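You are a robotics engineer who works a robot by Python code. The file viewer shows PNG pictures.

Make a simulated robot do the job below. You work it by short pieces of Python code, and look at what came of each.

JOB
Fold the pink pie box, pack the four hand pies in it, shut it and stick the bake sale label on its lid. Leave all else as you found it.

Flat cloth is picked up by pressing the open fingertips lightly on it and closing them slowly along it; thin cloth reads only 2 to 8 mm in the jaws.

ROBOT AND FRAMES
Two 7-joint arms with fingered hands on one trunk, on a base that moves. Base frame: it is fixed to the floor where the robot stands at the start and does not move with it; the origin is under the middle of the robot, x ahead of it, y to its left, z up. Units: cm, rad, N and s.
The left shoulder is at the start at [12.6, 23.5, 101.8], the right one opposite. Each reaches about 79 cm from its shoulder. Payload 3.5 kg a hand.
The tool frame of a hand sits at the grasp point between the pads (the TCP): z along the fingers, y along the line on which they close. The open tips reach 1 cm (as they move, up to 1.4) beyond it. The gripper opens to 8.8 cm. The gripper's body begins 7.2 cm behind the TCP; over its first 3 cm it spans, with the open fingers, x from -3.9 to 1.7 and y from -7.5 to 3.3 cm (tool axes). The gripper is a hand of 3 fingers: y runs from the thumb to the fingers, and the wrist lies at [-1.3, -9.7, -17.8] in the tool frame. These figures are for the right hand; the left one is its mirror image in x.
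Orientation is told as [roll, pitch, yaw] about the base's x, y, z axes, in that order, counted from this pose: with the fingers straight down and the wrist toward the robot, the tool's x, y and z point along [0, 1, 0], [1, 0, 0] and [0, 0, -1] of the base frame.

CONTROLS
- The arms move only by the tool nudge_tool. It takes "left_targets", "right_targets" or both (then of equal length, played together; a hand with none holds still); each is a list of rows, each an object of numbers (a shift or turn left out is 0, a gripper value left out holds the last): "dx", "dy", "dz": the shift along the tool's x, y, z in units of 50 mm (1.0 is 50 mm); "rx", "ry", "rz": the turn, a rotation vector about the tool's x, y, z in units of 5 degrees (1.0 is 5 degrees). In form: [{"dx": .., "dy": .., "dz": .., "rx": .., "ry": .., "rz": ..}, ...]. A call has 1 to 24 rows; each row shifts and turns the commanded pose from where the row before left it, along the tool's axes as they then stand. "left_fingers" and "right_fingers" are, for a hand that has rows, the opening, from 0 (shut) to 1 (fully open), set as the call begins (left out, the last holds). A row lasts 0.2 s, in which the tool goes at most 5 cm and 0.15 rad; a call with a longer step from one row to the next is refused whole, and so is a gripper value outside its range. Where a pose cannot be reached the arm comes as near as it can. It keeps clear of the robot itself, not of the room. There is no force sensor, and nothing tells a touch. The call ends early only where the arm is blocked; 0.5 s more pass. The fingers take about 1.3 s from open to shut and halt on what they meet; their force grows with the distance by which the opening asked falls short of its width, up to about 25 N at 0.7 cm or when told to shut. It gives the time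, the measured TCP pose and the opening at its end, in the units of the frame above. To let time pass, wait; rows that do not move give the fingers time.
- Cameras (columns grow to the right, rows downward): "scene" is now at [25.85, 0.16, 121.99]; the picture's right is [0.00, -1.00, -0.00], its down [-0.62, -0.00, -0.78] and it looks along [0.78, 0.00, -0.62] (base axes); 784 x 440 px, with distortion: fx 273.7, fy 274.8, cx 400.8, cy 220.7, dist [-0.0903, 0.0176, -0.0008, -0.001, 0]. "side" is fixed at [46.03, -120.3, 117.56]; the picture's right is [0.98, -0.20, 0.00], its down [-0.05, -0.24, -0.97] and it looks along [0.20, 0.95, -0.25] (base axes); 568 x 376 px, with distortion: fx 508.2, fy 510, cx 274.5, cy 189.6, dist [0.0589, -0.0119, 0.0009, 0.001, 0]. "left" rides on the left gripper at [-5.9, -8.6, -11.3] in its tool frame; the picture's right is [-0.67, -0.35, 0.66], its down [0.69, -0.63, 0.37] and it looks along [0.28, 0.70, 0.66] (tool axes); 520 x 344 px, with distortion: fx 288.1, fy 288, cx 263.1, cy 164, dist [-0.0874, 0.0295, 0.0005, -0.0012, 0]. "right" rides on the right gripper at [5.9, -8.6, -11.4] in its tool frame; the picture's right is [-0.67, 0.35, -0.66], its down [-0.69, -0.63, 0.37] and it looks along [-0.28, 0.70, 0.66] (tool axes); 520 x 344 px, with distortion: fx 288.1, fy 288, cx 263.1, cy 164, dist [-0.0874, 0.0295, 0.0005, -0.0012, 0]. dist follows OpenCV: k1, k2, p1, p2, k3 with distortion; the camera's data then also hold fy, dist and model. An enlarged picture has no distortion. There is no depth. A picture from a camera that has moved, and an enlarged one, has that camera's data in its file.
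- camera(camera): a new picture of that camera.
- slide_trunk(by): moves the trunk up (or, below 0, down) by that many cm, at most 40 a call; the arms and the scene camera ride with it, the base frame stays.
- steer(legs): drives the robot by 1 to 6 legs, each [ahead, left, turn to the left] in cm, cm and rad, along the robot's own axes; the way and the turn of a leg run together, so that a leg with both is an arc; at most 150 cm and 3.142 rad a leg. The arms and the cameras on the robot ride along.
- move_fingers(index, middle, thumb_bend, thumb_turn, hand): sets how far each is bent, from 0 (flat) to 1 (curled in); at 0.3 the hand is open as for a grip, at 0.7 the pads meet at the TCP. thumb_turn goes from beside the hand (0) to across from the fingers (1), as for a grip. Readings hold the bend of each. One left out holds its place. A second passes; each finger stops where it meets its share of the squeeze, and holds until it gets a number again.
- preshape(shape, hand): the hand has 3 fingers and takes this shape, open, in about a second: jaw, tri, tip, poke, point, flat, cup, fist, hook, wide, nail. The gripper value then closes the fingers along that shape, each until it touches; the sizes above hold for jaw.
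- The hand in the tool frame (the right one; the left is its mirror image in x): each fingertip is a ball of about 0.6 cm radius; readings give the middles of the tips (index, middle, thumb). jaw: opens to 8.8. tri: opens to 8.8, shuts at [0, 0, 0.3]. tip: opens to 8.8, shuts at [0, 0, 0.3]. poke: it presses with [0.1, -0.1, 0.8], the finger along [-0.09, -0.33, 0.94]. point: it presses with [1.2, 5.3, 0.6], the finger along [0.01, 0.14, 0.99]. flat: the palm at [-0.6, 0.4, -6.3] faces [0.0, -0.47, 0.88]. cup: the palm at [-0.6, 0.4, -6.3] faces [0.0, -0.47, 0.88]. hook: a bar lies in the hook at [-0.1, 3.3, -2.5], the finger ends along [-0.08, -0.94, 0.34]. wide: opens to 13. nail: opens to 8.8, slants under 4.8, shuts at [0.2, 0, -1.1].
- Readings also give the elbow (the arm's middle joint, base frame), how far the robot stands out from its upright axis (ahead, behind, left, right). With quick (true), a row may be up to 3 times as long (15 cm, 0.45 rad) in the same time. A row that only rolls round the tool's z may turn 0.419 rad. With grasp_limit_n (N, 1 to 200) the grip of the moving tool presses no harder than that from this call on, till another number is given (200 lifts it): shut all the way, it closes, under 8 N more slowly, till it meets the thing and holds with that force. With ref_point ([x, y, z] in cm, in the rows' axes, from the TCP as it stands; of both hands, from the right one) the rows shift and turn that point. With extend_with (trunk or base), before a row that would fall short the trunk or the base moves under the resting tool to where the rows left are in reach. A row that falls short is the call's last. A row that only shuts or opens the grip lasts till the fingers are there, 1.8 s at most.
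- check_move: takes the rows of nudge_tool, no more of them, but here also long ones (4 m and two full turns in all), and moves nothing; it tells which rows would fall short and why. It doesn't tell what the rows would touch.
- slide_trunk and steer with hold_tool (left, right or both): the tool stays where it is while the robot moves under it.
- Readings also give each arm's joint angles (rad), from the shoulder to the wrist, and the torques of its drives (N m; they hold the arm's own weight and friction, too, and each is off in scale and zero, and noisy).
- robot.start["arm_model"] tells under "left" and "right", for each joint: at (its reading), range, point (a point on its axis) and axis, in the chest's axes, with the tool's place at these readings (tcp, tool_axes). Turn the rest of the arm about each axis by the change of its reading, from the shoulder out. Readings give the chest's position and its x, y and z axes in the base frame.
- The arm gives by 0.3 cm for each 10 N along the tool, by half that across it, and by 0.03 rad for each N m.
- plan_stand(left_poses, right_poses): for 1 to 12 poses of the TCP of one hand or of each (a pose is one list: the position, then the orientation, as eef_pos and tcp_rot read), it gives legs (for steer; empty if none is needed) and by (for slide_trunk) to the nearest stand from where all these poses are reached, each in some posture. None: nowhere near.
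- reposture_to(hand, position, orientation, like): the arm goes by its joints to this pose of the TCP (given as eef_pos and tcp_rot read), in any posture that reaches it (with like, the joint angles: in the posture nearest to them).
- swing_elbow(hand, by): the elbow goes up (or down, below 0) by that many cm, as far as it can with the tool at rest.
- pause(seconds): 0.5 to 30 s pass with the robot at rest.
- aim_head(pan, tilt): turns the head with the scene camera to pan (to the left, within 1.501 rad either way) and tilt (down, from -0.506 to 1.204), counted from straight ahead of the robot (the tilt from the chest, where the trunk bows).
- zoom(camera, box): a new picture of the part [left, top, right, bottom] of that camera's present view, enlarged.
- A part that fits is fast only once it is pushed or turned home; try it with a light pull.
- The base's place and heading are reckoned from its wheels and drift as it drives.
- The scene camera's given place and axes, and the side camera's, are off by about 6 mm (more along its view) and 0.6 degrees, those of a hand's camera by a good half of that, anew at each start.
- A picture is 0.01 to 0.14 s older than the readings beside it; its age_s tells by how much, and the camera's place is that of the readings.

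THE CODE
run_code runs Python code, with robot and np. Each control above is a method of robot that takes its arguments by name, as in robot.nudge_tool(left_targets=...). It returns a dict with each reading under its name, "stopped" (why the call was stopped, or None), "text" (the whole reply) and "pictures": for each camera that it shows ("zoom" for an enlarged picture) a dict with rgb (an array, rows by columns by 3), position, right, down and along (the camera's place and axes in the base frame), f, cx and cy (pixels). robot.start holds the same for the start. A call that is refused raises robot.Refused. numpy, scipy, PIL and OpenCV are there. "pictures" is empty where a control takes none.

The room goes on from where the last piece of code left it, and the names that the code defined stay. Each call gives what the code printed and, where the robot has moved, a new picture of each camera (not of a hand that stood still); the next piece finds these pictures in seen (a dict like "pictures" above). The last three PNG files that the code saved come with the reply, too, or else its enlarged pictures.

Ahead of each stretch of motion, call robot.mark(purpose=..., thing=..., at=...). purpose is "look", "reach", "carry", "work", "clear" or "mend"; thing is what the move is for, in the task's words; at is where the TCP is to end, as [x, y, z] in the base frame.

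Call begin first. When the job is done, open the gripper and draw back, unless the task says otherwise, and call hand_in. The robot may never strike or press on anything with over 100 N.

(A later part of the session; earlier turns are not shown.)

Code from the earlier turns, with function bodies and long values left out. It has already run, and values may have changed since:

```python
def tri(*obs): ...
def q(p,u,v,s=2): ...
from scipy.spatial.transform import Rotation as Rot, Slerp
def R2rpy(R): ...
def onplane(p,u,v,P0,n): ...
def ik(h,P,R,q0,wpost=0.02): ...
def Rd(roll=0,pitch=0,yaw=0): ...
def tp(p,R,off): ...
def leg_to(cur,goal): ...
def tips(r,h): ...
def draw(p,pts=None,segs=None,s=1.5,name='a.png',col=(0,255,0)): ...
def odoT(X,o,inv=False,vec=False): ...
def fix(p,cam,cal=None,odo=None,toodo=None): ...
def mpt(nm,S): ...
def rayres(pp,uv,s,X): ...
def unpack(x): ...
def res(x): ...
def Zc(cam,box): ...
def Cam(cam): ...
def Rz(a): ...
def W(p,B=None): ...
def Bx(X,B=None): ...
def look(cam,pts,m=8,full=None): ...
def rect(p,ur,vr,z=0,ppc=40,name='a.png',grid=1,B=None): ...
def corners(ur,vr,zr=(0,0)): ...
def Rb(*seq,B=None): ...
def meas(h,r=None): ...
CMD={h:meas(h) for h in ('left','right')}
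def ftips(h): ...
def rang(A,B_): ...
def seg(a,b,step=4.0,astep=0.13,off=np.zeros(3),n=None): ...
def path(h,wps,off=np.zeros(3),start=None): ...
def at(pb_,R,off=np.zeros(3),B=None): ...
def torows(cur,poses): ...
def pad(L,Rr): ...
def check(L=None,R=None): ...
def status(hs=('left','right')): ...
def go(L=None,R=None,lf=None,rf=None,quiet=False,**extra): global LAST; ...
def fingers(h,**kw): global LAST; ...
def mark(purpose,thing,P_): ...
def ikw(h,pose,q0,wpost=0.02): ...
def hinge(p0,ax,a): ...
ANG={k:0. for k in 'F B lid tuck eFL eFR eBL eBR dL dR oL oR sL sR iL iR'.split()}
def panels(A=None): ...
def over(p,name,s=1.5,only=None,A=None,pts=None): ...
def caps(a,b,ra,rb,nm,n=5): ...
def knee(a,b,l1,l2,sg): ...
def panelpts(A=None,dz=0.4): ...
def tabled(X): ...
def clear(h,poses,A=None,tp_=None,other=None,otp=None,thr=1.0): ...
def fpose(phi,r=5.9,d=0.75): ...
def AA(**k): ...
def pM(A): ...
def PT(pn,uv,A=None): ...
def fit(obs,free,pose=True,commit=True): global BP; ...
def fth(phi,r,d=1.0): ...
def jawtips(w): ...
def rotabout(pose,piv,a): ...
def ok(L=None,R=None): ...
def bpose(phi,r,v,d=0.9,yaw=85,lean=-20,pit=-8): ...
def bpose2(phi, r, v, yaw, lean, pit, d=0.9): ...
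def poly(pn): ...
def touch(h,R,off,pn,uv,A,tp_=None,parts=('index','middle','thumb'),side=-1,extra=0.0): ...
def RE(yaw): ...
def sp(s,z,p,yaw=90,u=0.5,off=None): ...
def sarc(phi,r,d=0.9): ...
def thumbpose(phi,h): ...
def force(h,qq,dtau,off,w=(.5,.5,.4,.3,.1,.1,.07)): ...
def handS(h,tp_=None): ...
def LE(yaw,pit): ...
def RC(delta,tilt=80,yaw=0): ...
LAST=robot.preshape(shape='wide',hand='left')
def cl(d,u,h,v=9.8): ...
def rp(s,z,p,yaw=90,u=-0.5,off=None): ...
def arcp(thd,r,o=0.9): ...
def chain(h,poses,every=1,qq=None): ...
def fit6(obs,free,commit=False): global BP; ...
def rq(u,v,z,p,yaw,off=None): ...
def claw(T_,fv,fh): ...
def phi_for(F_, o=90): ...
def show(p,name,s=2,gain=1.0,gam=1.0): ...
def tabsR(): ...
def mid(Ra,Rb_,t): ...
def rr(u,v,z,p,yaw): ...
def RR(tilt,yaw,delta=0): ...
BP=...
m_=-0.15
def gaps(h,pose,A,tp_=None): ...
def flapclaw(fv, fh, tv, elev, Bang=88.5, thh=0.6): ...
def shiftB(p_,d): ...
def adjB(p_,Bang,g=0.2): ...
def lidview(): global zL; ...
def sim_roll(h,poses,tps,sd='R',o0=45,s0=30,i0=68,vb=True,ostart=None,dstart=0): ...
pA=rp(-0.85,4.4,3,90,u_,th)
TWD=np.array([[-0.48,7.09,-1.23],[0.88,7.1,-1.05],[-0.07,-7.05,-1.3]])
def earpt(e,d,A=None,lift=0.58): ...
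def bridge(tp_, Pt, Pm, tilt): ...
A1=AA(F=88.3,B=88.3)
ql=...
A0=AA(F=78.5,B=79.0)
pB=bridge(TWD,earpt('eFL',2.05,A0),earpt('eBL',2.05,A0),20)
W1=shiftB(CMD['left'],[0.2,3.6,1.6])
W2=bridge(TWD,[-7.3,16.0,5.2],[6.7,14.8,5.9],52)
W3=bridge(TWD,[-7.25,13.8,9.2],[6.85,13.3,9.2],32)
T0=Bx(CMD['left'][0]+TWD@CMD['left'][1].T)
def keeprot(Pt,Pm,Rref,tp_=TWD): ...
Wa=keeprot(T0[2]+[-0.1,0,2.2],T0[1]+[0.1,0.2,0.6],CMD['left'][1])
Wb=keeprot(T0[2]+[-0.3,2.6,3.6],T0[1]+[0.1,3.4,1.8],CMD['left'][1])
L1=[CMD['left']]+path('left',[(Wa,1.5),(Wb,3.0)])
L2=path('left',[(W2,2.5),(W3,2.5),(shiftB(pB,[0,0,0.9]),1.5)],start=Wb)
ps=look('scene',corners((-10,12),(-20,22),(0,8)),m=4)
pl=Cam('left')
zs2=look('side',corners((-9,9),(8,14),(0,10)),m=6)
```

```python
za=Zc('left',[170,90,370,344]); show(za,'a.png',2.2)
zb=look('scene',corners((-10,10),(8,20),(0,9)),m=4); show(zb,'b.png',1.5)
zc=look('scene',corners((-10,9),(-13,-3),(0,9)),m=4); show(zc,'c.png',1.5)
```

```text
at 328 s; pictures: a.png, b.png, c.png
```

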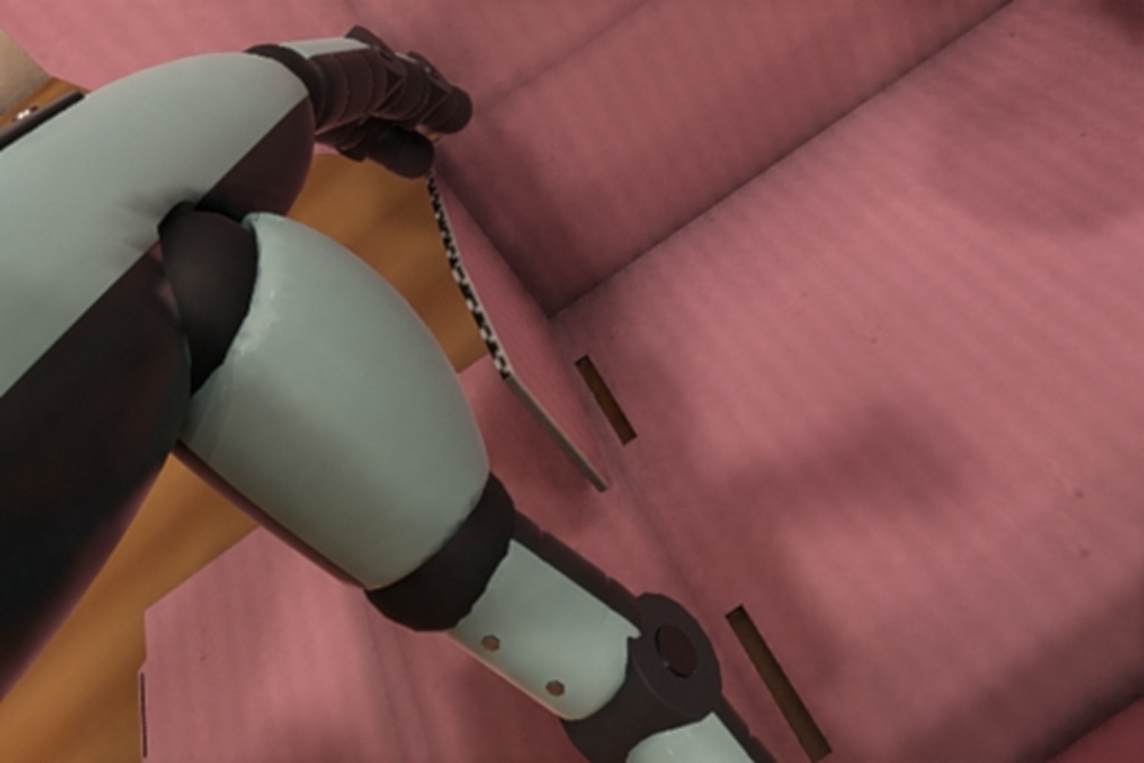

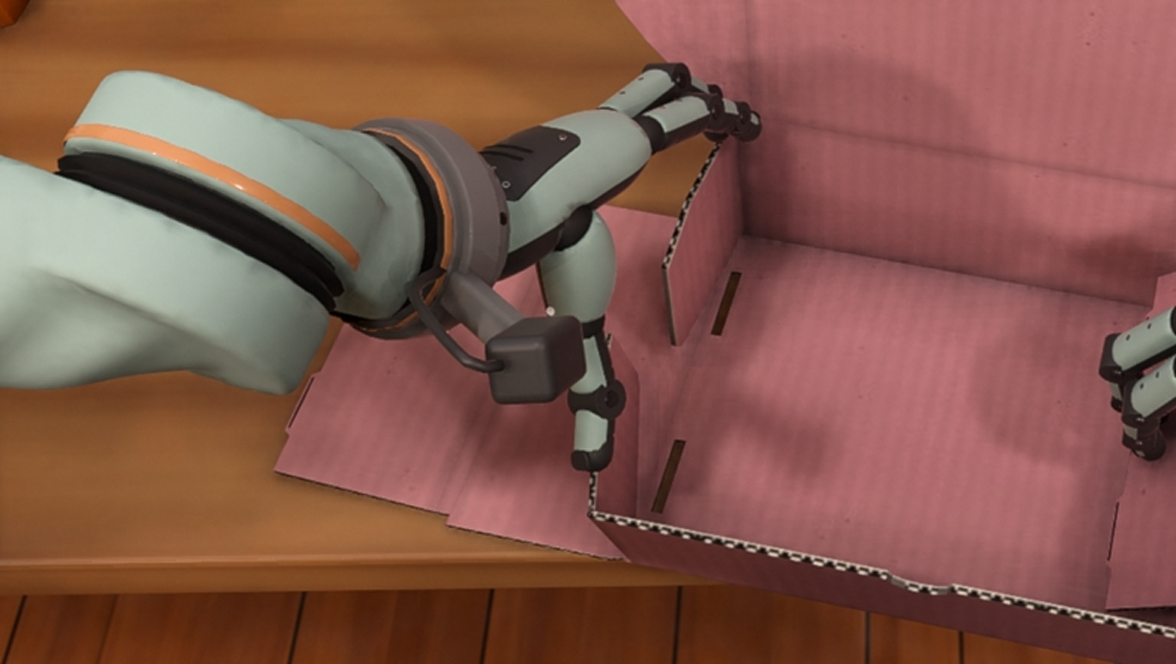

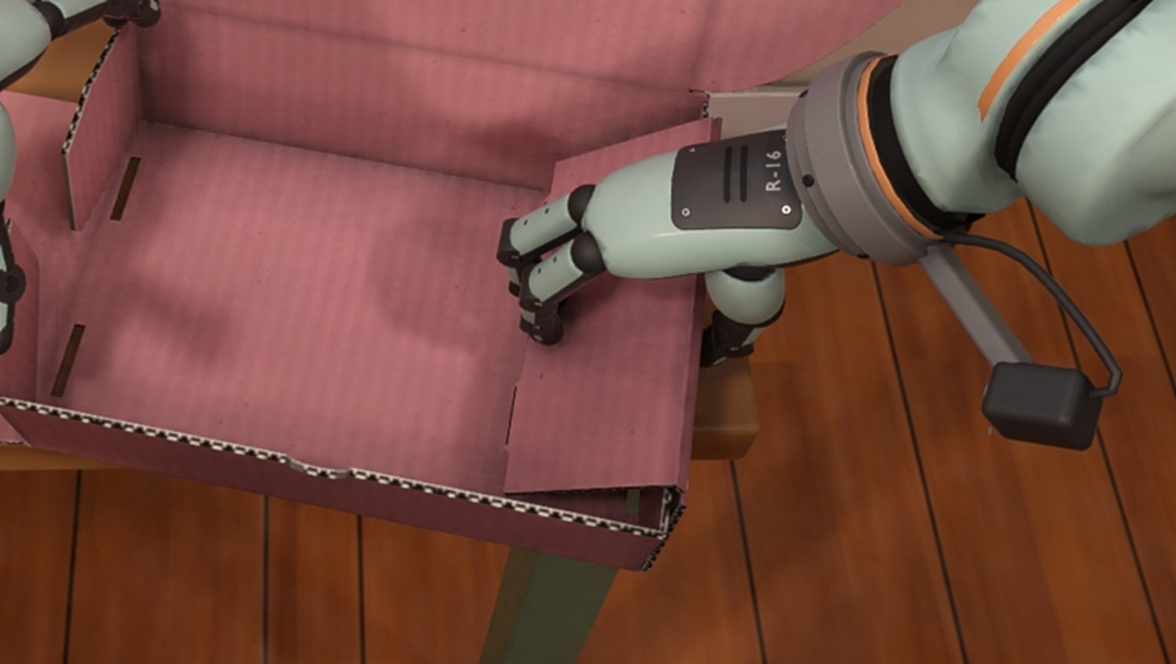

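```python
oL_=(za,2.2,[('base',(5.62,11.38),(574,362)),('base',(5.62,10.93),(587,355)),('base',(2.47,10.93),(637,436)),('base',(2.47,11.38),(623,446)),('base',(-2.47,11.38),(724,615)),('base',(-2.47,10.93),(742,604)),('base',(-5.62,10.93),(831,750)),('eBL',(12.97,18.7,m_),(507,377)),('eBL',(8.3,18.7,m_),(603,488))])
oS_=(zb,1.5,[('base',(5.62,11.38),(731,271)),('base',(5.62,10.93),(742,272)),('base',(2.47,10.93),(721,335)),('base',(2.47,11.38),(710,333)),('base',(-2.47,11.38),(674,439)),('base',(-2.47,10.93),(686,441)),('base',(-5.62,10.93),(663,513)),('base',(-5.62,11.38),(651,511)),('base',(-7.8,18.95),(446,524)),('base',(-7.08,26.5),(273,470)),('F',(-14.75,11.5,m_),(592,515)),('eBL',(12.97,18.7,m_),(666,266)),('eFL',(-12.97,18.7,m_),(610,335))])
oS2=(zc,1.5,[('base',(-5.62,-10.93),(626,513)),('base',(-5.62,-11.38),(637,515)),('F',(-14.75,-11.5,m_),(664,534)),('B',(14.72,-11.5,m_),(706,94)),('iR',(7.08,-26.5,-0.3),(556,162)),('iR',(-7.08,-26.5,-0.3),(504,490)),('oR',(-7.8,-18.95,m_),(684,508)),('oR',(7.8,-18.95,m_),(719,119))])
oD=(zs2,1.8,[('F',(-14.75,11.5,m_),(142,279)),('eFL',(-14.25,16.2,m_),(308,230)),('eFL',(-12.97,18.7,m_),(401,241)),('eBL',(12.97,18.7,m_),(539,240)),('eBL',(14.25,16.2,m_),(645,198)),('B',(14.72,11.5,m_),(830,194)),('base',(2.47,11.155),(587,497)),('base',(5.62,11.155),(705,481)),('base',(-7.8,18.95),(80,445)),('base',(-7.08,26.5),(10,342))])
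fit([oL_],['B','eBL'],commit=False); fit([oS_,oS2],['F','B','eFL','eBL','oR','iR'],commit=False)
fit6([oL_,oS_,oS2,oD],['F','B','eFL','eBL','oR','iR'],commit=False)
fit([oL_,oS_,oS2,oD],['F','B','eFL','eBL','oR','iR'],commit=True); status()
print('thumb tri',Bx(tri(q(zb,592,453,1.5),q(zs2,203,203,1.8))[0]) if isinstance(tri(q(zb,592,453,1.5),q(zs2,203,203,1.8)),tuple) else Bx(tri(q(zb,592,453,1.5),q(zs2,203,203,1.8))))
print(earpt('eFL',2.05),earpt('eBL',2.05))
over(za,'a.png',2.2,only=['eBL','eFL'],pts=tips(LAST,'left')); over(zb,'b.png',1.5,only=['eBL','eFL'],pts=tips(LAST,'left')); over(zs2,'c.png',1.8,only=['eBL','eFL'],pts=tips(LAST,'left'))
```

```text
pose in T [-11.73 -13.53   0.  ] rot -13.0 {'B': 79.8, 'eBL': 84.8} res [0.04 0.01 0.01 0.01 0.   0.03 0.03 0.04 0.08]
pose in T [-11.62 -13.67   0.  ] rot -12.9 {'F': 79.7, 'B': 79.2, 'eFL': 75.7, 'eBL': 85.1, 'oR': 87.2, 'iR': 77.6} res [0.03 0.06 0.05 0.06 0.07 0.03 0.   0.04 0.07 0.07 0.05 0.01 0.02 0.14 0.11 0.08 0.04 0.09 0.13 0.09 0.08]
pose in T [-11.65 -13.64   0.  ] rot -12.8 tilt u,v [0.1 0. ] dz 0.05 {'F': 80.1, 'B': 79.7, 'eFL': 76.2, 'eBL': 84.6, 'oR': 87.1, 'iR': 77.7} res [0.09 0.14 0.13 0.14 0.14 0.14 0.16 0.17 0.06 0.02 0.07 0.05 0.04 0.03 0.02 0.04 0.01 0.02 0.01 0.1  0.1  0.06 0.15 0.11 0.08 0.08 0.1  0.14 0.08 0.08 0.06
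 0.04 0.12 0.03 0.02 0.13 0.09 0.09 0.12 0.1 ]
pose in T [-11.62 -13.63   0.  ] rot -12.9 {'F': 80.0, 'B': 79.6, 'eFL': 76.1, 'eBL': 84.6, 'oR': 86.9, 'iR': 77.8} res [0.07 0.12 0.12 0.13 0.13 0.14 0.16 0.16 0.05 0.03 0.08 0.06 0.05 0.03 0.02 0.04 0.01 0.03 0.03 0.1  0.11 0.04 0.17 0.13 0.11 0.09 0.1  0.13 0.08 0.08 0.09
 0.08 0.15 0.03 0.04 0.15 0.13 0.12 0.1  0.11]
left tcp [-0.2  10.65  7.66] err [-0.12  0.02  0.25] [0.2 0.1 0.3] w 12.87 bend [0.13, 0.15, 0.0, 1.0]
   tips [[6.65, 10.09, 9.21], [6.99, 11.44, 8.61], [-7.29, 11.65, 8.62]] tq [10.47, 5.1, 5.14, 1.65, -0.17, 0.12, 0.06] q [1.0, 1.07, -1.26, 2.16, 0.81, -0.96, 1.69] elb [-25.  42.  30.]
right tcp [-0.49 -9.7   4.74] err [0.06 0.22 0.17] [ 0.1 -0.2  0.4] w 4.47 bend [0.5, 0.5, 0.5, 1.0]
   tips [[-0.87, -6.88, 4.59], [0.59, -6.91, 4.67], [-0.53, -12.68, 4.4]] tq [6.84, 2.9, 2.95, 0.04, 0.04, -0.11, -0.08] q [1.7, 1.01, -2.15, 2.04, 0.95, -0.09, 0.46] elb [ -1. -40.  43.]
thumb tri [-7.33  11.596  8.553]
[-6.939 11.991  7.462] [ 6.95  11.693  7.477]
at 328 s; pictures: a.png, b.png, c.png
```

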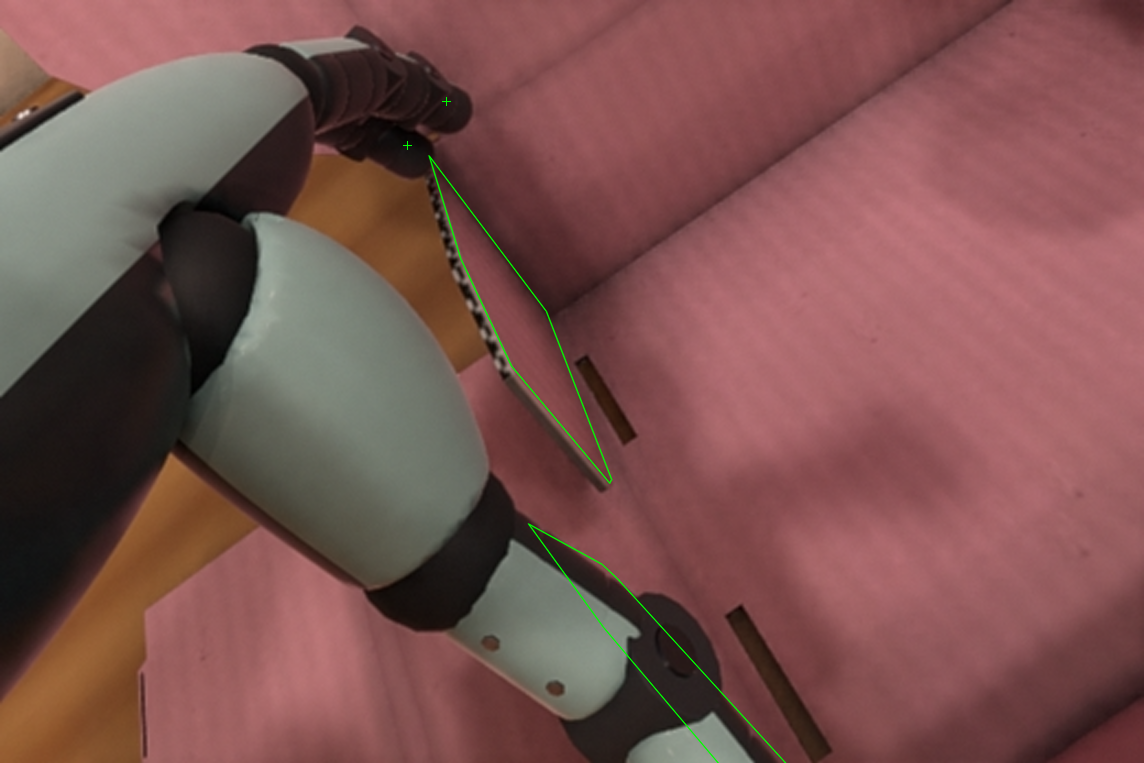

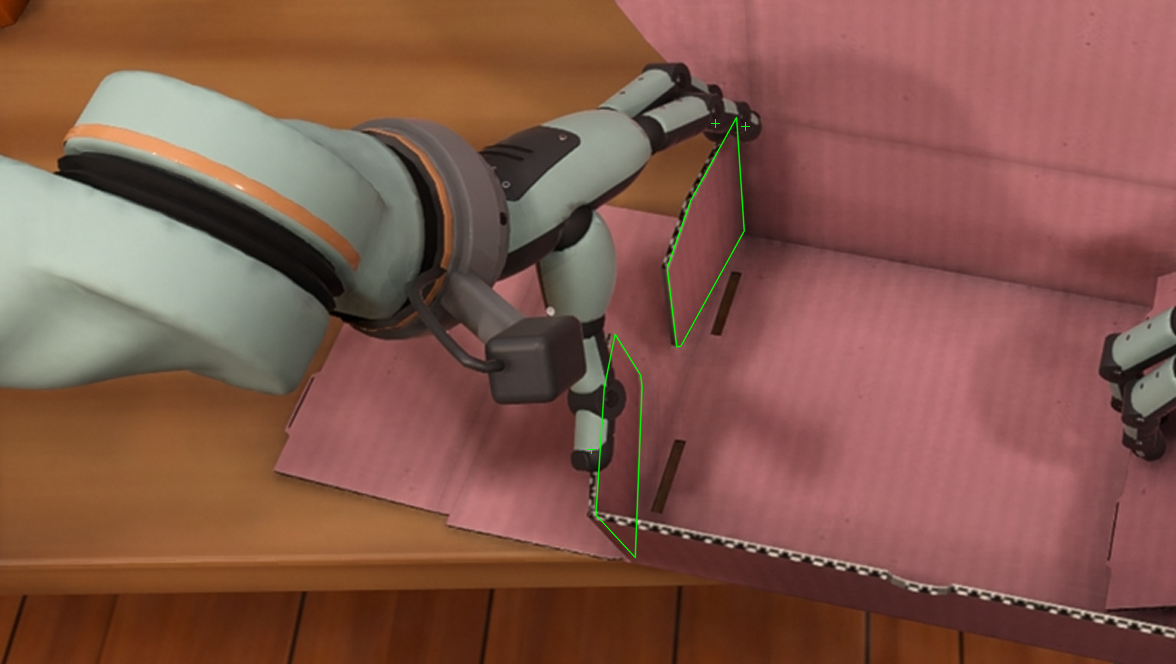

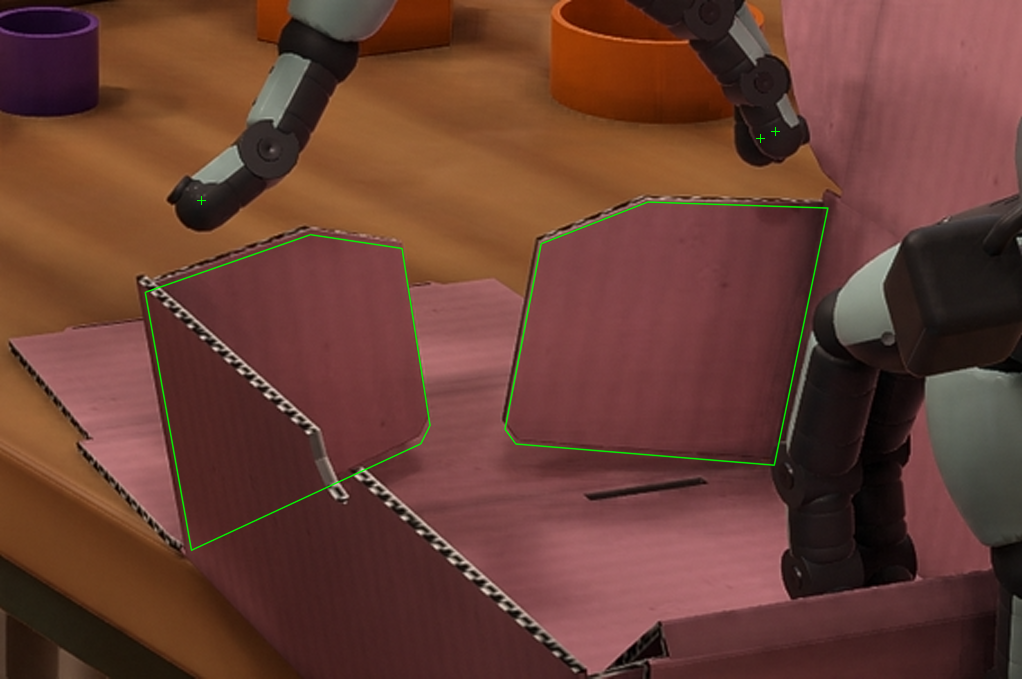

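```python
t0=np.array(LAST['left_joint torques']); c0=CMD['left']
L=[shiftB(c0,[0.15,0.27,-0.55]),shiftB(c0,[0.15,0.27,-1.15]),shiftB(c0,[0.15,0.27,-1.62])]
mark('work','pie box: hold both left ears',L[-1][0])
go(L=L)
def Lforce(off=None):
    return force('left',np.array(LAST['left_joint angles']),np.array(LAST['left_joint torques'])-t0,np.array([0.4,0,-1.2]) if off is None else off)
print(Lforce())
def views():
    global za,zb,zs2
    za=Zc('left',[170,90,370,344]); zb=look('scene',corners((-10,10),(8,20),(0,9)),m=4); zs2=look('side',corners((-9,9),(8,14),(0,10)),m=6)
    over(za,'a.png',1.7,only=['eBL','eFL'],pts=tips(LAST,'left')); over(zb,'b.png',1.5,only=['eBL','eFL'],pts=tips(LAST,'left')); over(zs2,'c.png',1.8,only=['eBL','eFL'],pts=tips(LAST,'left'))
views()
```

```text
t 328.9
left tcp [-0.06 10.85  6.27] err [-0.12 -0.05  0.48] [ 0.2 -0.   0.3] w 12.92 bend [0.13, 0.14, 0.0, 1.0]
   tips [[6.79, 10.29, 7.84], [7.28, 11.57, 7.38], [-7.1, 11.61, 7.32]] tq [6.33, 4.17, 1.17, 0.27, 0.43, -0.29, -0.12] q [0.98, 1.06, -1.26, 2.13, 0.78, -0.93, 1.67] elb [-25.  42.  29.]
right tcp [-0.53 -9.7   4.73] err [0.02 0.23 0.16] [-0.1 -0.2  0.2] w 4.55 bend [0.5, 0.5, 0.48, 1.0]
   tips [[-1.01, -6.87, 4.63], [0.56, -6.91, 4.66], [-0.56, -12.63, 4.27]] tq [7.54, 2.72, 3.1, 0.52, 0.06, -0.01, -0.04] q [1.7, 1.0, -2.15, 2.04, 0.95, -0.08, 0.46] elb [ -2. -40.  43.]
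(array([-0.294,  1.86 , 11.592]), array([-0.09, -0.06,  0.06,  0.03, -0.02,  0.01, -0.07]))
at 329 s; pictures: scene, left, side, a.png, b.png, c.png
```

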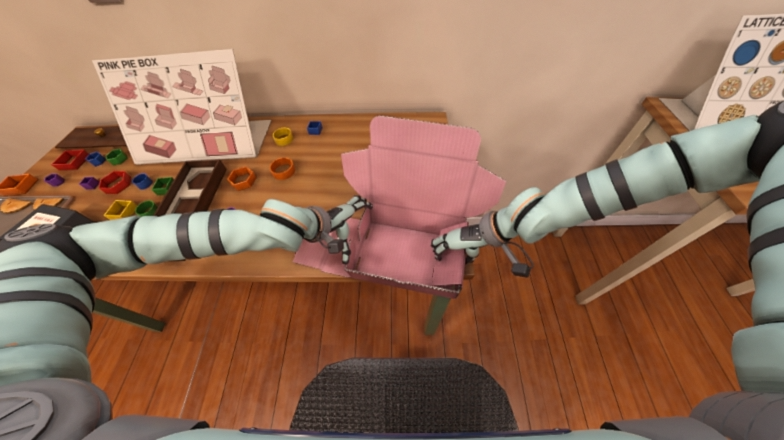

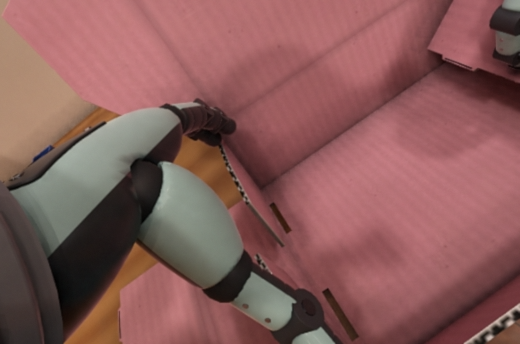

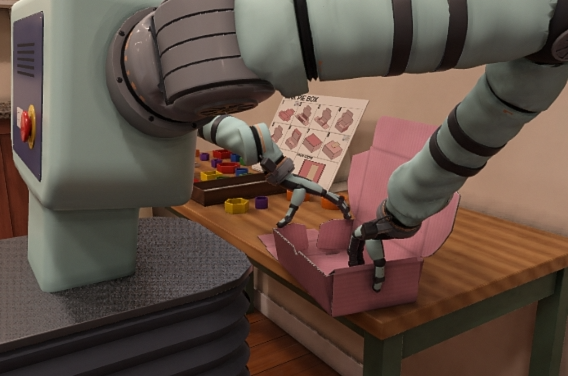

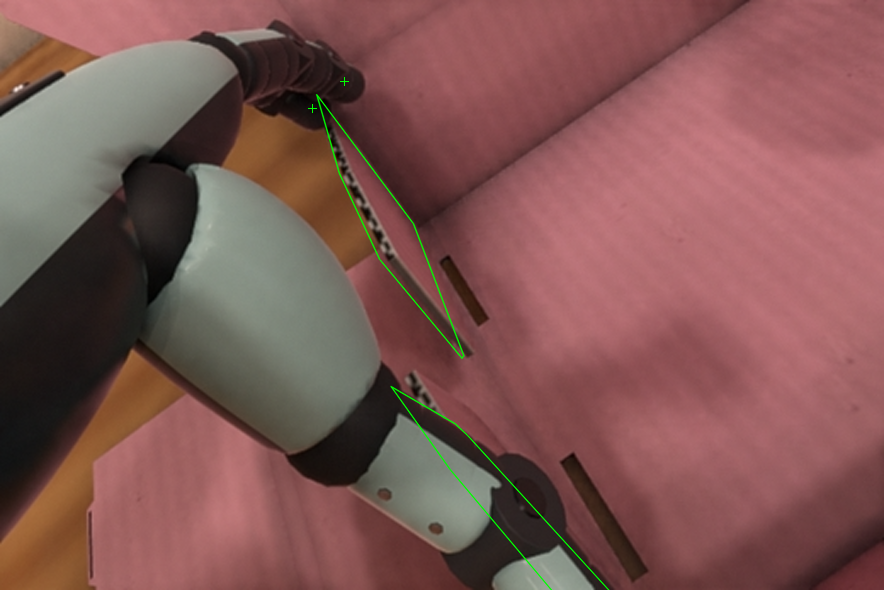

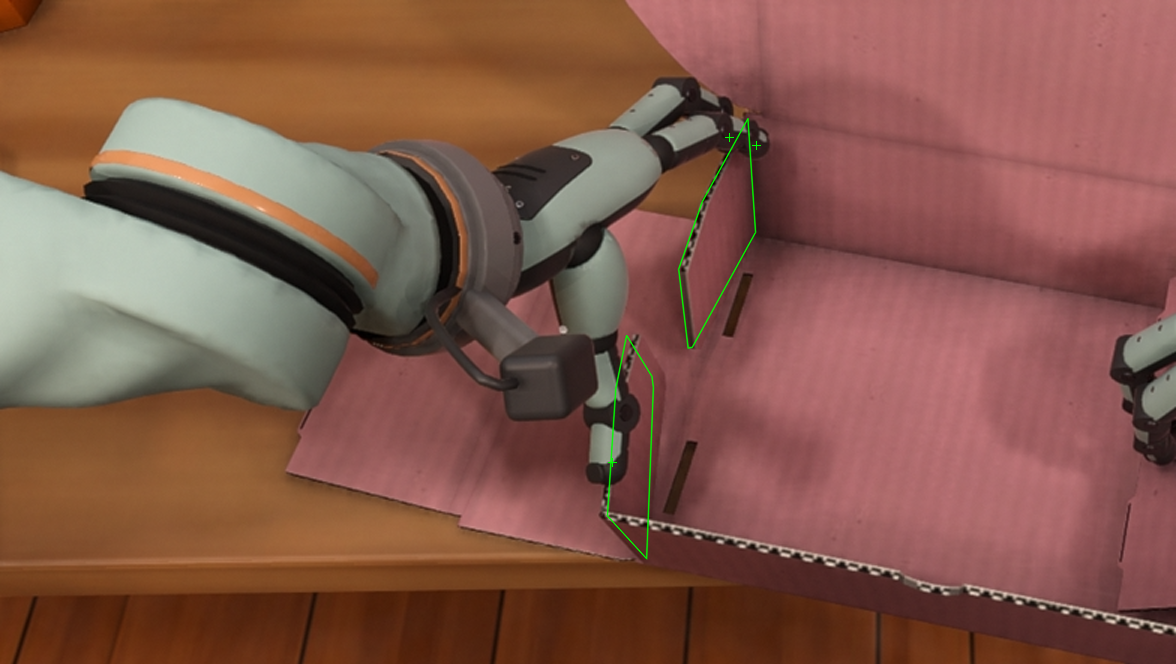

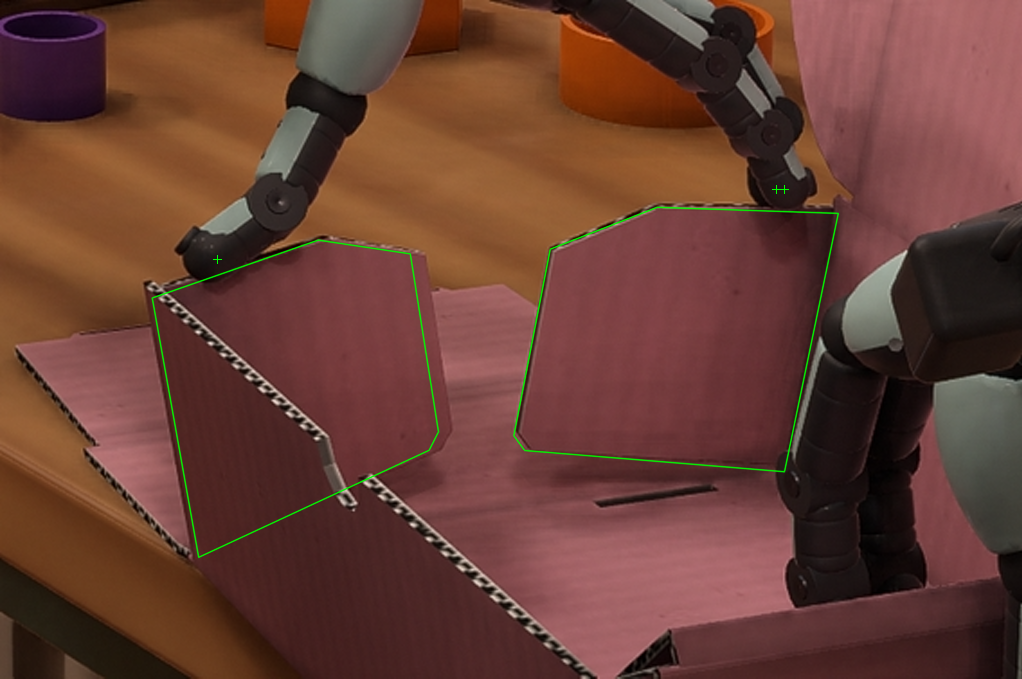

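```python
mark('work','pie box: draw front and back walls upright',shiftB(CMD['left'],[0,0.2,0.37])[0])
go(R=[shiftB(pA,[0,0.15,0.45])],quiet=True)
c0=CMD['left']
go(L=[shiftB(c0,np.array([0.03,0.2,0.37])*k) for k in (0.3,0.65,1,1,1)],lf=0.85)
print(Lforce(),ftips('left')); views()
```

```text
t 331.5
left tcp [ 0.13 11.02  6.46] err [ 0.03 -0.09  0.3 ] [ 0.2 -0.6  0.3] w 12.23 bend [0.23, 0.16, 0.0, 1.0]
   tips [[6.17, 10.3, 7.4], [7.16, 11.51, 7.35], [-6.8, 11.76, 7.26]] tq [6.48, 4.72, 1.26, 0.66, 0.45, -0.22, -0.04] q [0.97, 1.06, -1.26, 2.13, 0.77, -0.93, 1.67] elb [-25.  42.  29.]
right tcp [-0.52 -9.62  5.25] err [ 0.03  0.16 -0.07] [-0.1 -0.2  0.2] w 4.64 bend [0.5, 0.5, 0.47, 1.0]
   tips [[-0.98, -6.82, 5.01], [0.46, -6.91, 5.05], [-0.49, -12.72, 4.78]] tq [8.43, 2.9, 3.68, 0.46, 0.06, 0.26, -0.04] q [1.73, 1.0, -2.17, 2.05, 0.96, -0.08, 0.47] elb [ -2. -40.  44.]
(array([0.872, 0.893, 9.821]), array([-0.17,  0.24, -0.1 ,  0.01, -0.04,  0.04,  0.01])) [[-0.46  6.12 -0.5 ]
 [ 0.78  7.01 -0.85]
 [-0.18 -6.92 -1.16]]
at 333 s; pictures: scene, right, left, side, a.png, b.png, c.png
```

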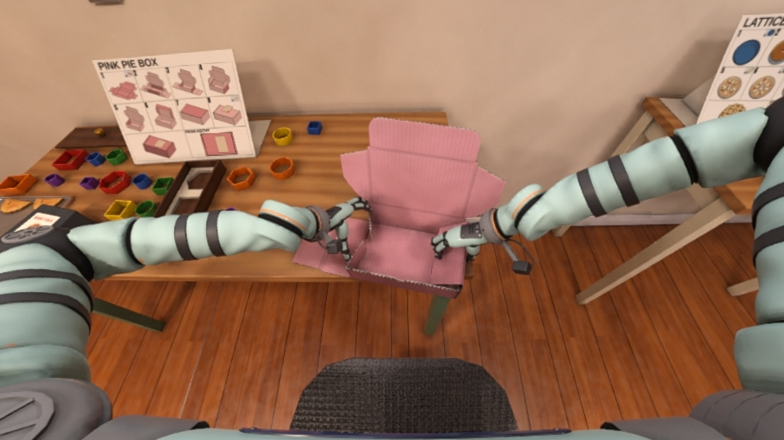

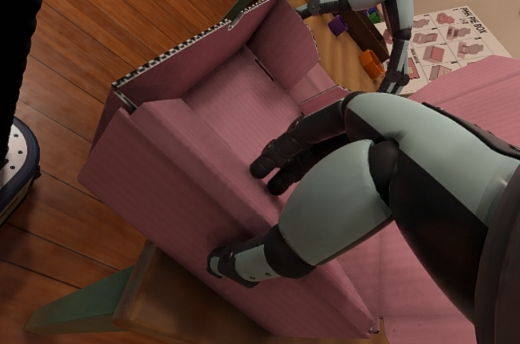

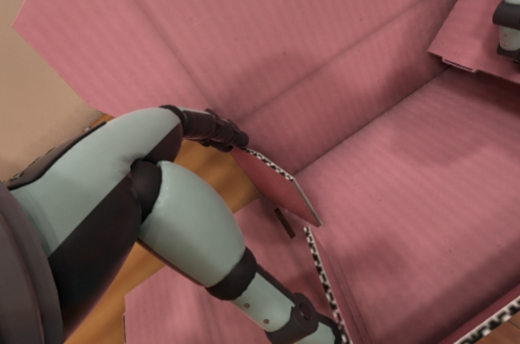

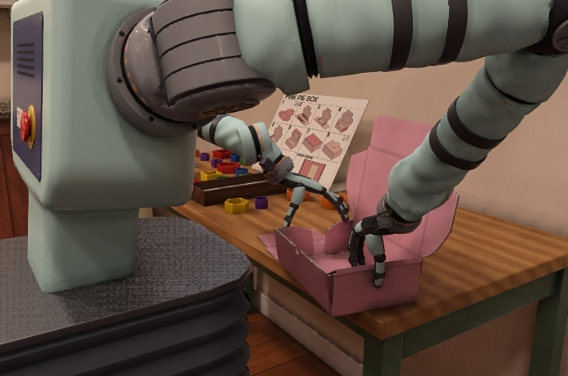

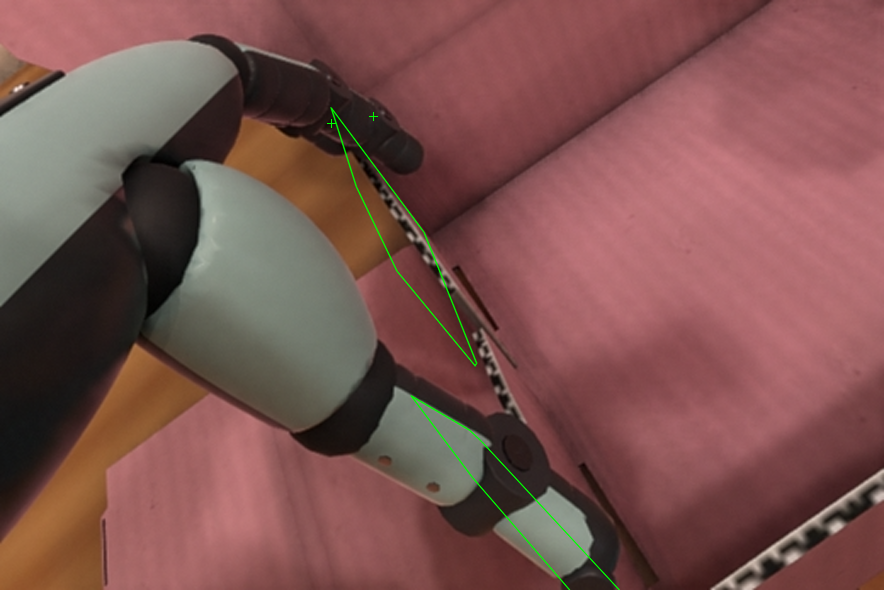

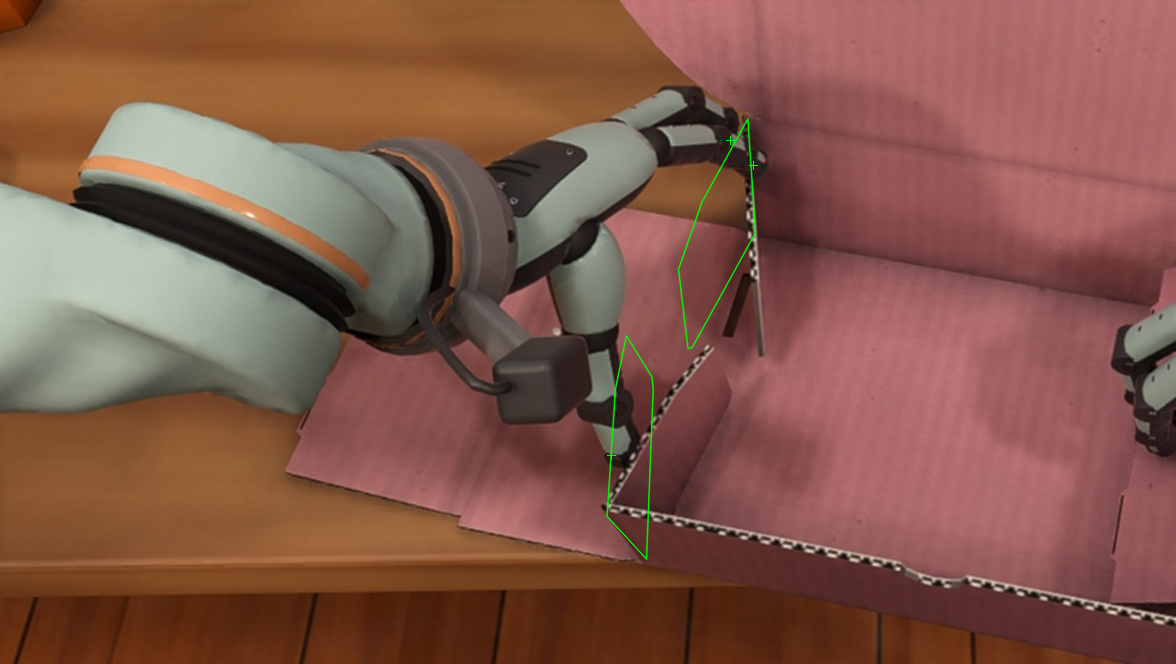

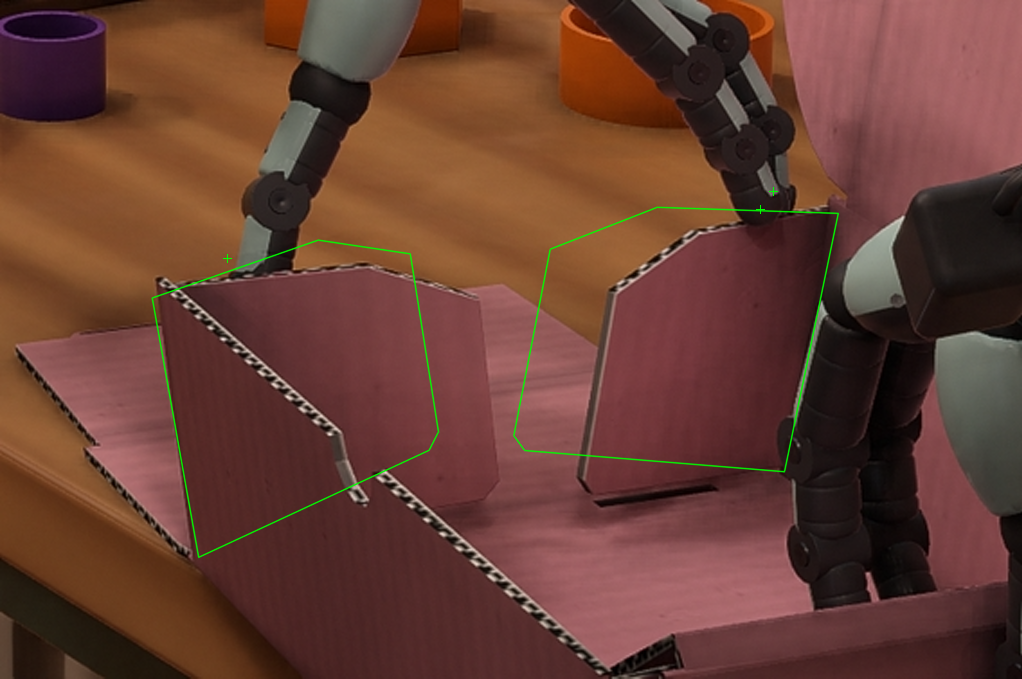

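```python
def refresh():
    global LAST
    r=robot.camera(camera='side')
    if 'left_eef_pos' in r: LAST=r
    else: print(r.keys())
refresh(); status(); print(Lforce(),ftips('left')); views()
```

```text
dict_keys(['stopped', 'text', 'taken', 'pictures'])
left tcp [ 0.13 11.02  6.46] err [ 0.03 -0.09  0.3 ] [ 0.2 -0.6  0.3] w 12.23 bend [0.23, 0.16, 0.0, 1.0]
   tips [[6.17, 10.3, 7.4], [7.16, 11.51, 7.35], [-6.8, 11.76, 7.26]] tq [6.48, 4.72, 1.26, 0.66, 0.45, -0.22, -0.04] q [0.97, 1.06, -1.26, 2.13, 0.77, -0.93, 1.67] elb [-25.  42.  29.]
right tcp [-0.52 -9.62  5.25] err [ 0.03  0.16 -0.07] [-0.1 -0.2  0.2] w 4.64 bend [0.5, 0.5, 0.47, 1.0]
   tips [[-0.98, -6.82, 5.01], [0.46, -6.91, 5.05], [-0.49, -12.72, 4.78]] tq [8.43, 2.9, 3.68, 0.46, 0.06, 0.26, -0.04] q [1.73, 1.0, -2.17, 2.05, 0.96, -0.08, 0.47] elb [ -2. -40.  44.]
(array([0.872, 0.893, 9.821]), array([-0.17,  0.24, -0.1 ,  0.01, -0.04,  0.04,  0.01])) [[-0.46  6.12 -0.5 ]
 [ 0.78  7.01 -0.85]
 [-0.18 -6.92 -1.16]]
at 333 s; pictures: a.png, b.png, c.png
```

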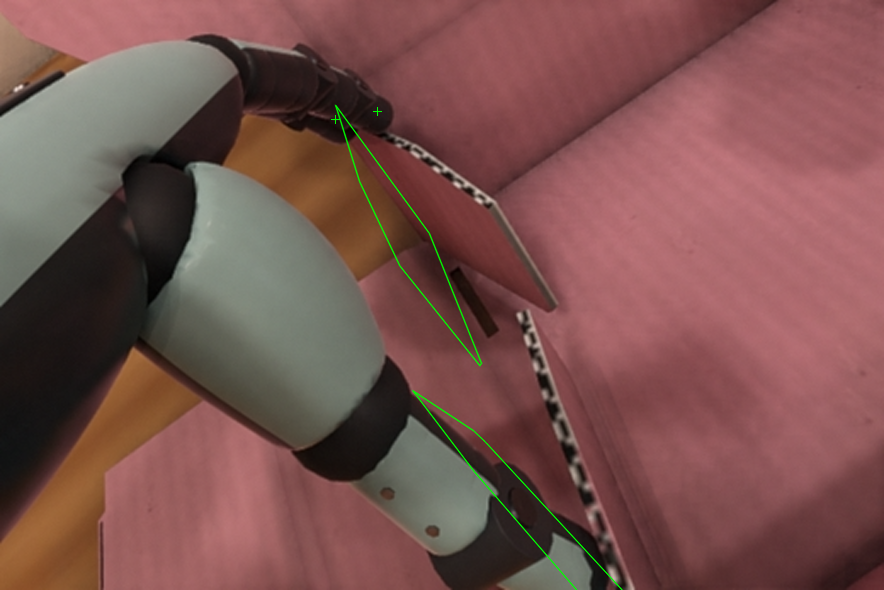

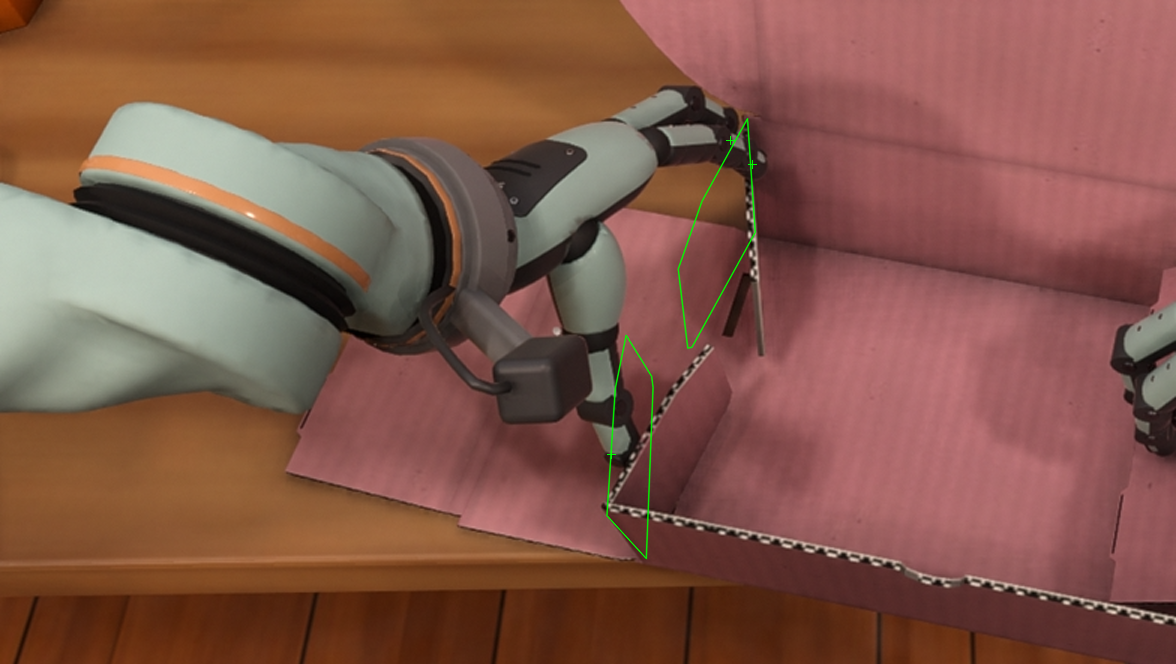

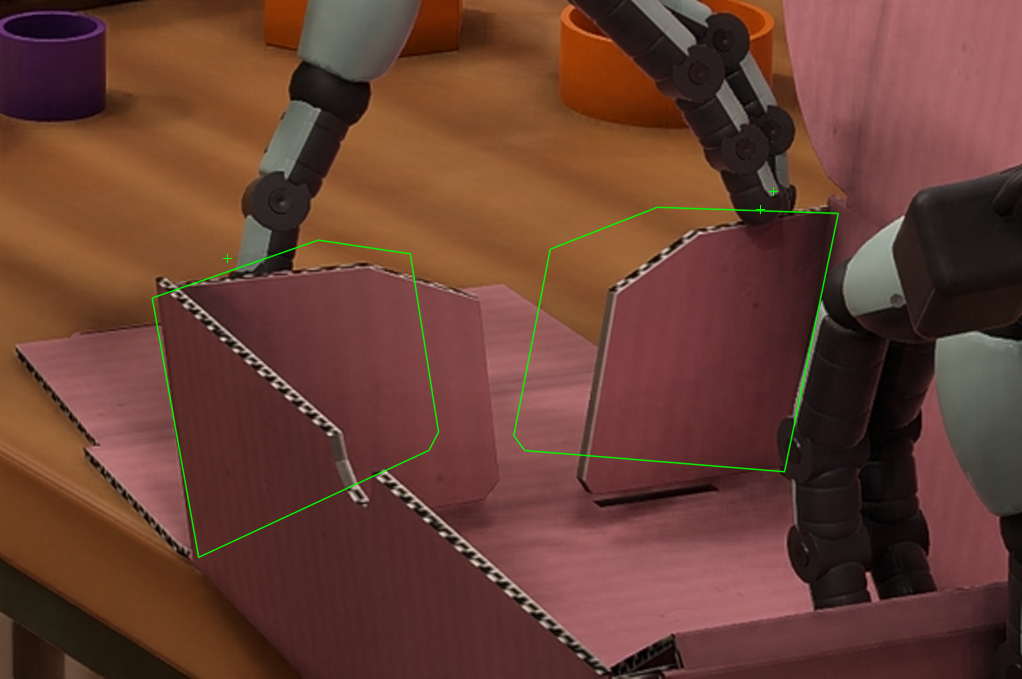

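```python
TF=np.array([[0.55,7.1,-1.23],[-0.88,3.3,0.4],[0,-2.3,0.3]])   # index open, middle half, thumb
def rfk(u,s,h,p,yaw,roll,tp_=TF): return at([u,-11.82+s,h],Rb('x',roll,'y',-p,'z',yaw),tp_[2])
def Fcontact(p_,tp_,F0=78):
    S,rad,nm=handS('right',tp_); X=Bx(p_[0]+S@p_[1].T); nm=np.array(nm); out={}
    for part in ('index','middle'):
        m=nm==part; best=None
        for F_ in np.arange(70,96,0.25):
            M=pM(AA(F=F_))['F']; x=(X[m]-M[:3,3])@M[:3,:3]
            dx=np.maximum(0,-14.75-x[:,0]); dz=np.maximum(0,np.abs(x[:,2]+0.15)-0.15); d=np.hypot(dx,dz)-rad[m]; d[np.abs(x[:,1])>11.5]=9
            if d.min()<0: best=(F_,F_) if best is None else (best[0],F_)
        out[part]=best
    return out
qr=np.array(LAST['right_joint angles'])
for roll in (0,-12,12):
  for yaw,p,h in ((116,12,5.6),(116,0,5.4),(108,0,5.4),(108,0,4.0)):
    p_=rfk(-5.1,-0.78,h,p,yaw,roll); T_=Bx(p_[0]+TF@p_[1].T); qq,e1,e2=ikw('right',p_,qr)
    print(roll,yaw,p,T_.round(2).tolist(),'phi',phi_for((T_[1,1]+11.82,T_[1,2])),Fcontact(p_,TF),qq.round(2),round(e1,2))
print(robot.start['arm_model']['right']['range'])
```

```text
0 116 12 [[-9.49, -4.86, 9.05], [-6.72, -7.27, 6.67], [-5.1, -12.6, 5.6]] phi (np.float64(111.0), np.float64(3.98)) {'index': None, 'middle': (np.float64(91.75), np.float64(95.75))} [ 1.88  0.89 -2.44  2.02  0.49  0.48  0.38] 0.0
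0 116 0 [[-9.72, -4.39, 6.93], [-6.76, -7.18, 5.3], [-5.1, -12.6, 5.4]] phi (np.float64(126.0), np.float64(4.44)) {'index': (np.float64(70.0), np.float64(78.75)), 'middle': (np.float64(89.75), np.float64(95.75))} [ 2.    0.76 -2.5   2.07  0.66  0.27  0.44] 0.0
0 108 0 [[-8.53, -3.83, 6.93], [-5.99, -7.0, 5.3], [-5.1, -12.6, 5.4]] phi (np.float64(124.5), np.float64(4.61)) {'index': (np.float64(77.0), np.float64(88.25)), 'middle': None} [ 1.94  0.84 -2.42  2.11  0.81  0.12  0.42] 0.0
0 108 0 [[-8.53, -3.83, 5.53], [-5.99, -7.0, 3.9], [-5.1, -12.6, 4.0]] phi (np.float64(136.5), np.float64(5.3)) {'index': (np.float64(73.75), np.float64(89.5)), 'middle': (np.float64(95.75), np.float64(95.75))} [ 1.89  0.84 -2.4   2.09  0.81  0.1   0.4 ] 0.0
-12 116 12 [[-9.77, -4.97, 8.91], [-6.7, -7.31, 6.85], [-5.1, -12.6, 5.6]] phi (np.float64(108.5), np.float64(3.93)) {'index': None, 'middle': (np.float64(91.75), np.float64(95.75))} [ 1.7   1.09 -2.23  2.16  0.61  0.18  0.16] 0.0
-12 116 0 [[-9.99, -4.53, 6.78], [-6.76, -7.18, 5.49], [-5.1, -12.6, 5.4]] phi (np.float64(124.0), np.float64(4.37)) {'index': (np.float64(70.0), np.float64(76.5)), 'middle': (np.float64(87.5), np.float64(95.75))} [ 1.77  1.   -2.23  2.22  0.74 -0.12  0.25] 0.0
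-12 108 0 [[-8.82, -3.92, 6.78], [-5.99, -7.0, 5.49], [-5.1, -12.6, 5.4]] phi (np.float64(123.0), np.float64(4.54)) {'index': (np.float64(74.5), np.float64(86.0)), 'middle': (np.float64(94.25), np.float64(95.75))} [ 1.64  1.07 -2.07  2.26  0.73 -0.3   0.39] 0.0
-12 108 0 [[-8.82, -3.92, 5.38], [-5.99, -7.0, 4.09], [-5.1, -12.6, 4.0]] phi (np.float64(135.5), np.float64(5.19)) {'index': (np.float64(70.5), np.float64(85.0)), 'middle': (np.float64(91.0), np.float64(95.75))} [ 1.58  1.06 -2.05  2.23  0.7  -0.31  0.39] 0.0
12 116 12 [[-9.18, -4.73, 9.13], [-6.77, -7.26, 6.49], [-5.1, -12.6, 5.6]] phi (np.float64(113.0), np.float64(4.02)) {'index': None, 'middle': (np.float64(91.25), np.float64(95.75))} [ 1.93  0.74 -2.53  1.86  0.33  0.76  0.58] 0.0
12 116 0 [[-9.42, -4.25, 7.01], [-6.8, -7.2, 5.12], [-5.1, -12.6, 5.4]] phi (np.float64(128.0), np.float64(4.49)) {'index': (np.float64(70.75), np.float64(81.0)), 'middle': (np.float64(91.25), np.float64(95.75))} [ 2.01  0.65 -2.54  1.92  0.29  0.55  0.84] 0.0
12 108 0 [[-8.21, -3.73, 7.01], [-6.03, -7.01, 5.12], [-5.1, -12.6, 5.4]] phi (np.float64(126.5), np.float64(4.67)) {'index': (np.float64(79.75), np.float64(91.0)), 'middle': None} [ 2.01  0.69 -2.54  1.96  0.45  0.46  0.81] 0.0
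12 108 0 [[-8.21, -3.73, 5.61], [-6.03, -7.01, 3.72], [-5.1, -12.6, 4.0]] phi (np.float64(138.0), np.float64(5.4)) {'index': (np.float64(77.0), np.float64(94.5)), 'middle': None} [ 1.35  1.02 -1.68  1.95  2.19 -0.74 -0.62] 0.0
[[-1.15192, 2.96706], [-0.40143, 2.56563], [-2.56563, 2.56563], [0.03491, 2.51327], [-2.86234, 2.86234], [-2.86234, 2.86234], [-3.00197, 3.00197]]
at 333 s; pictures: none, as the robot has not moved
```

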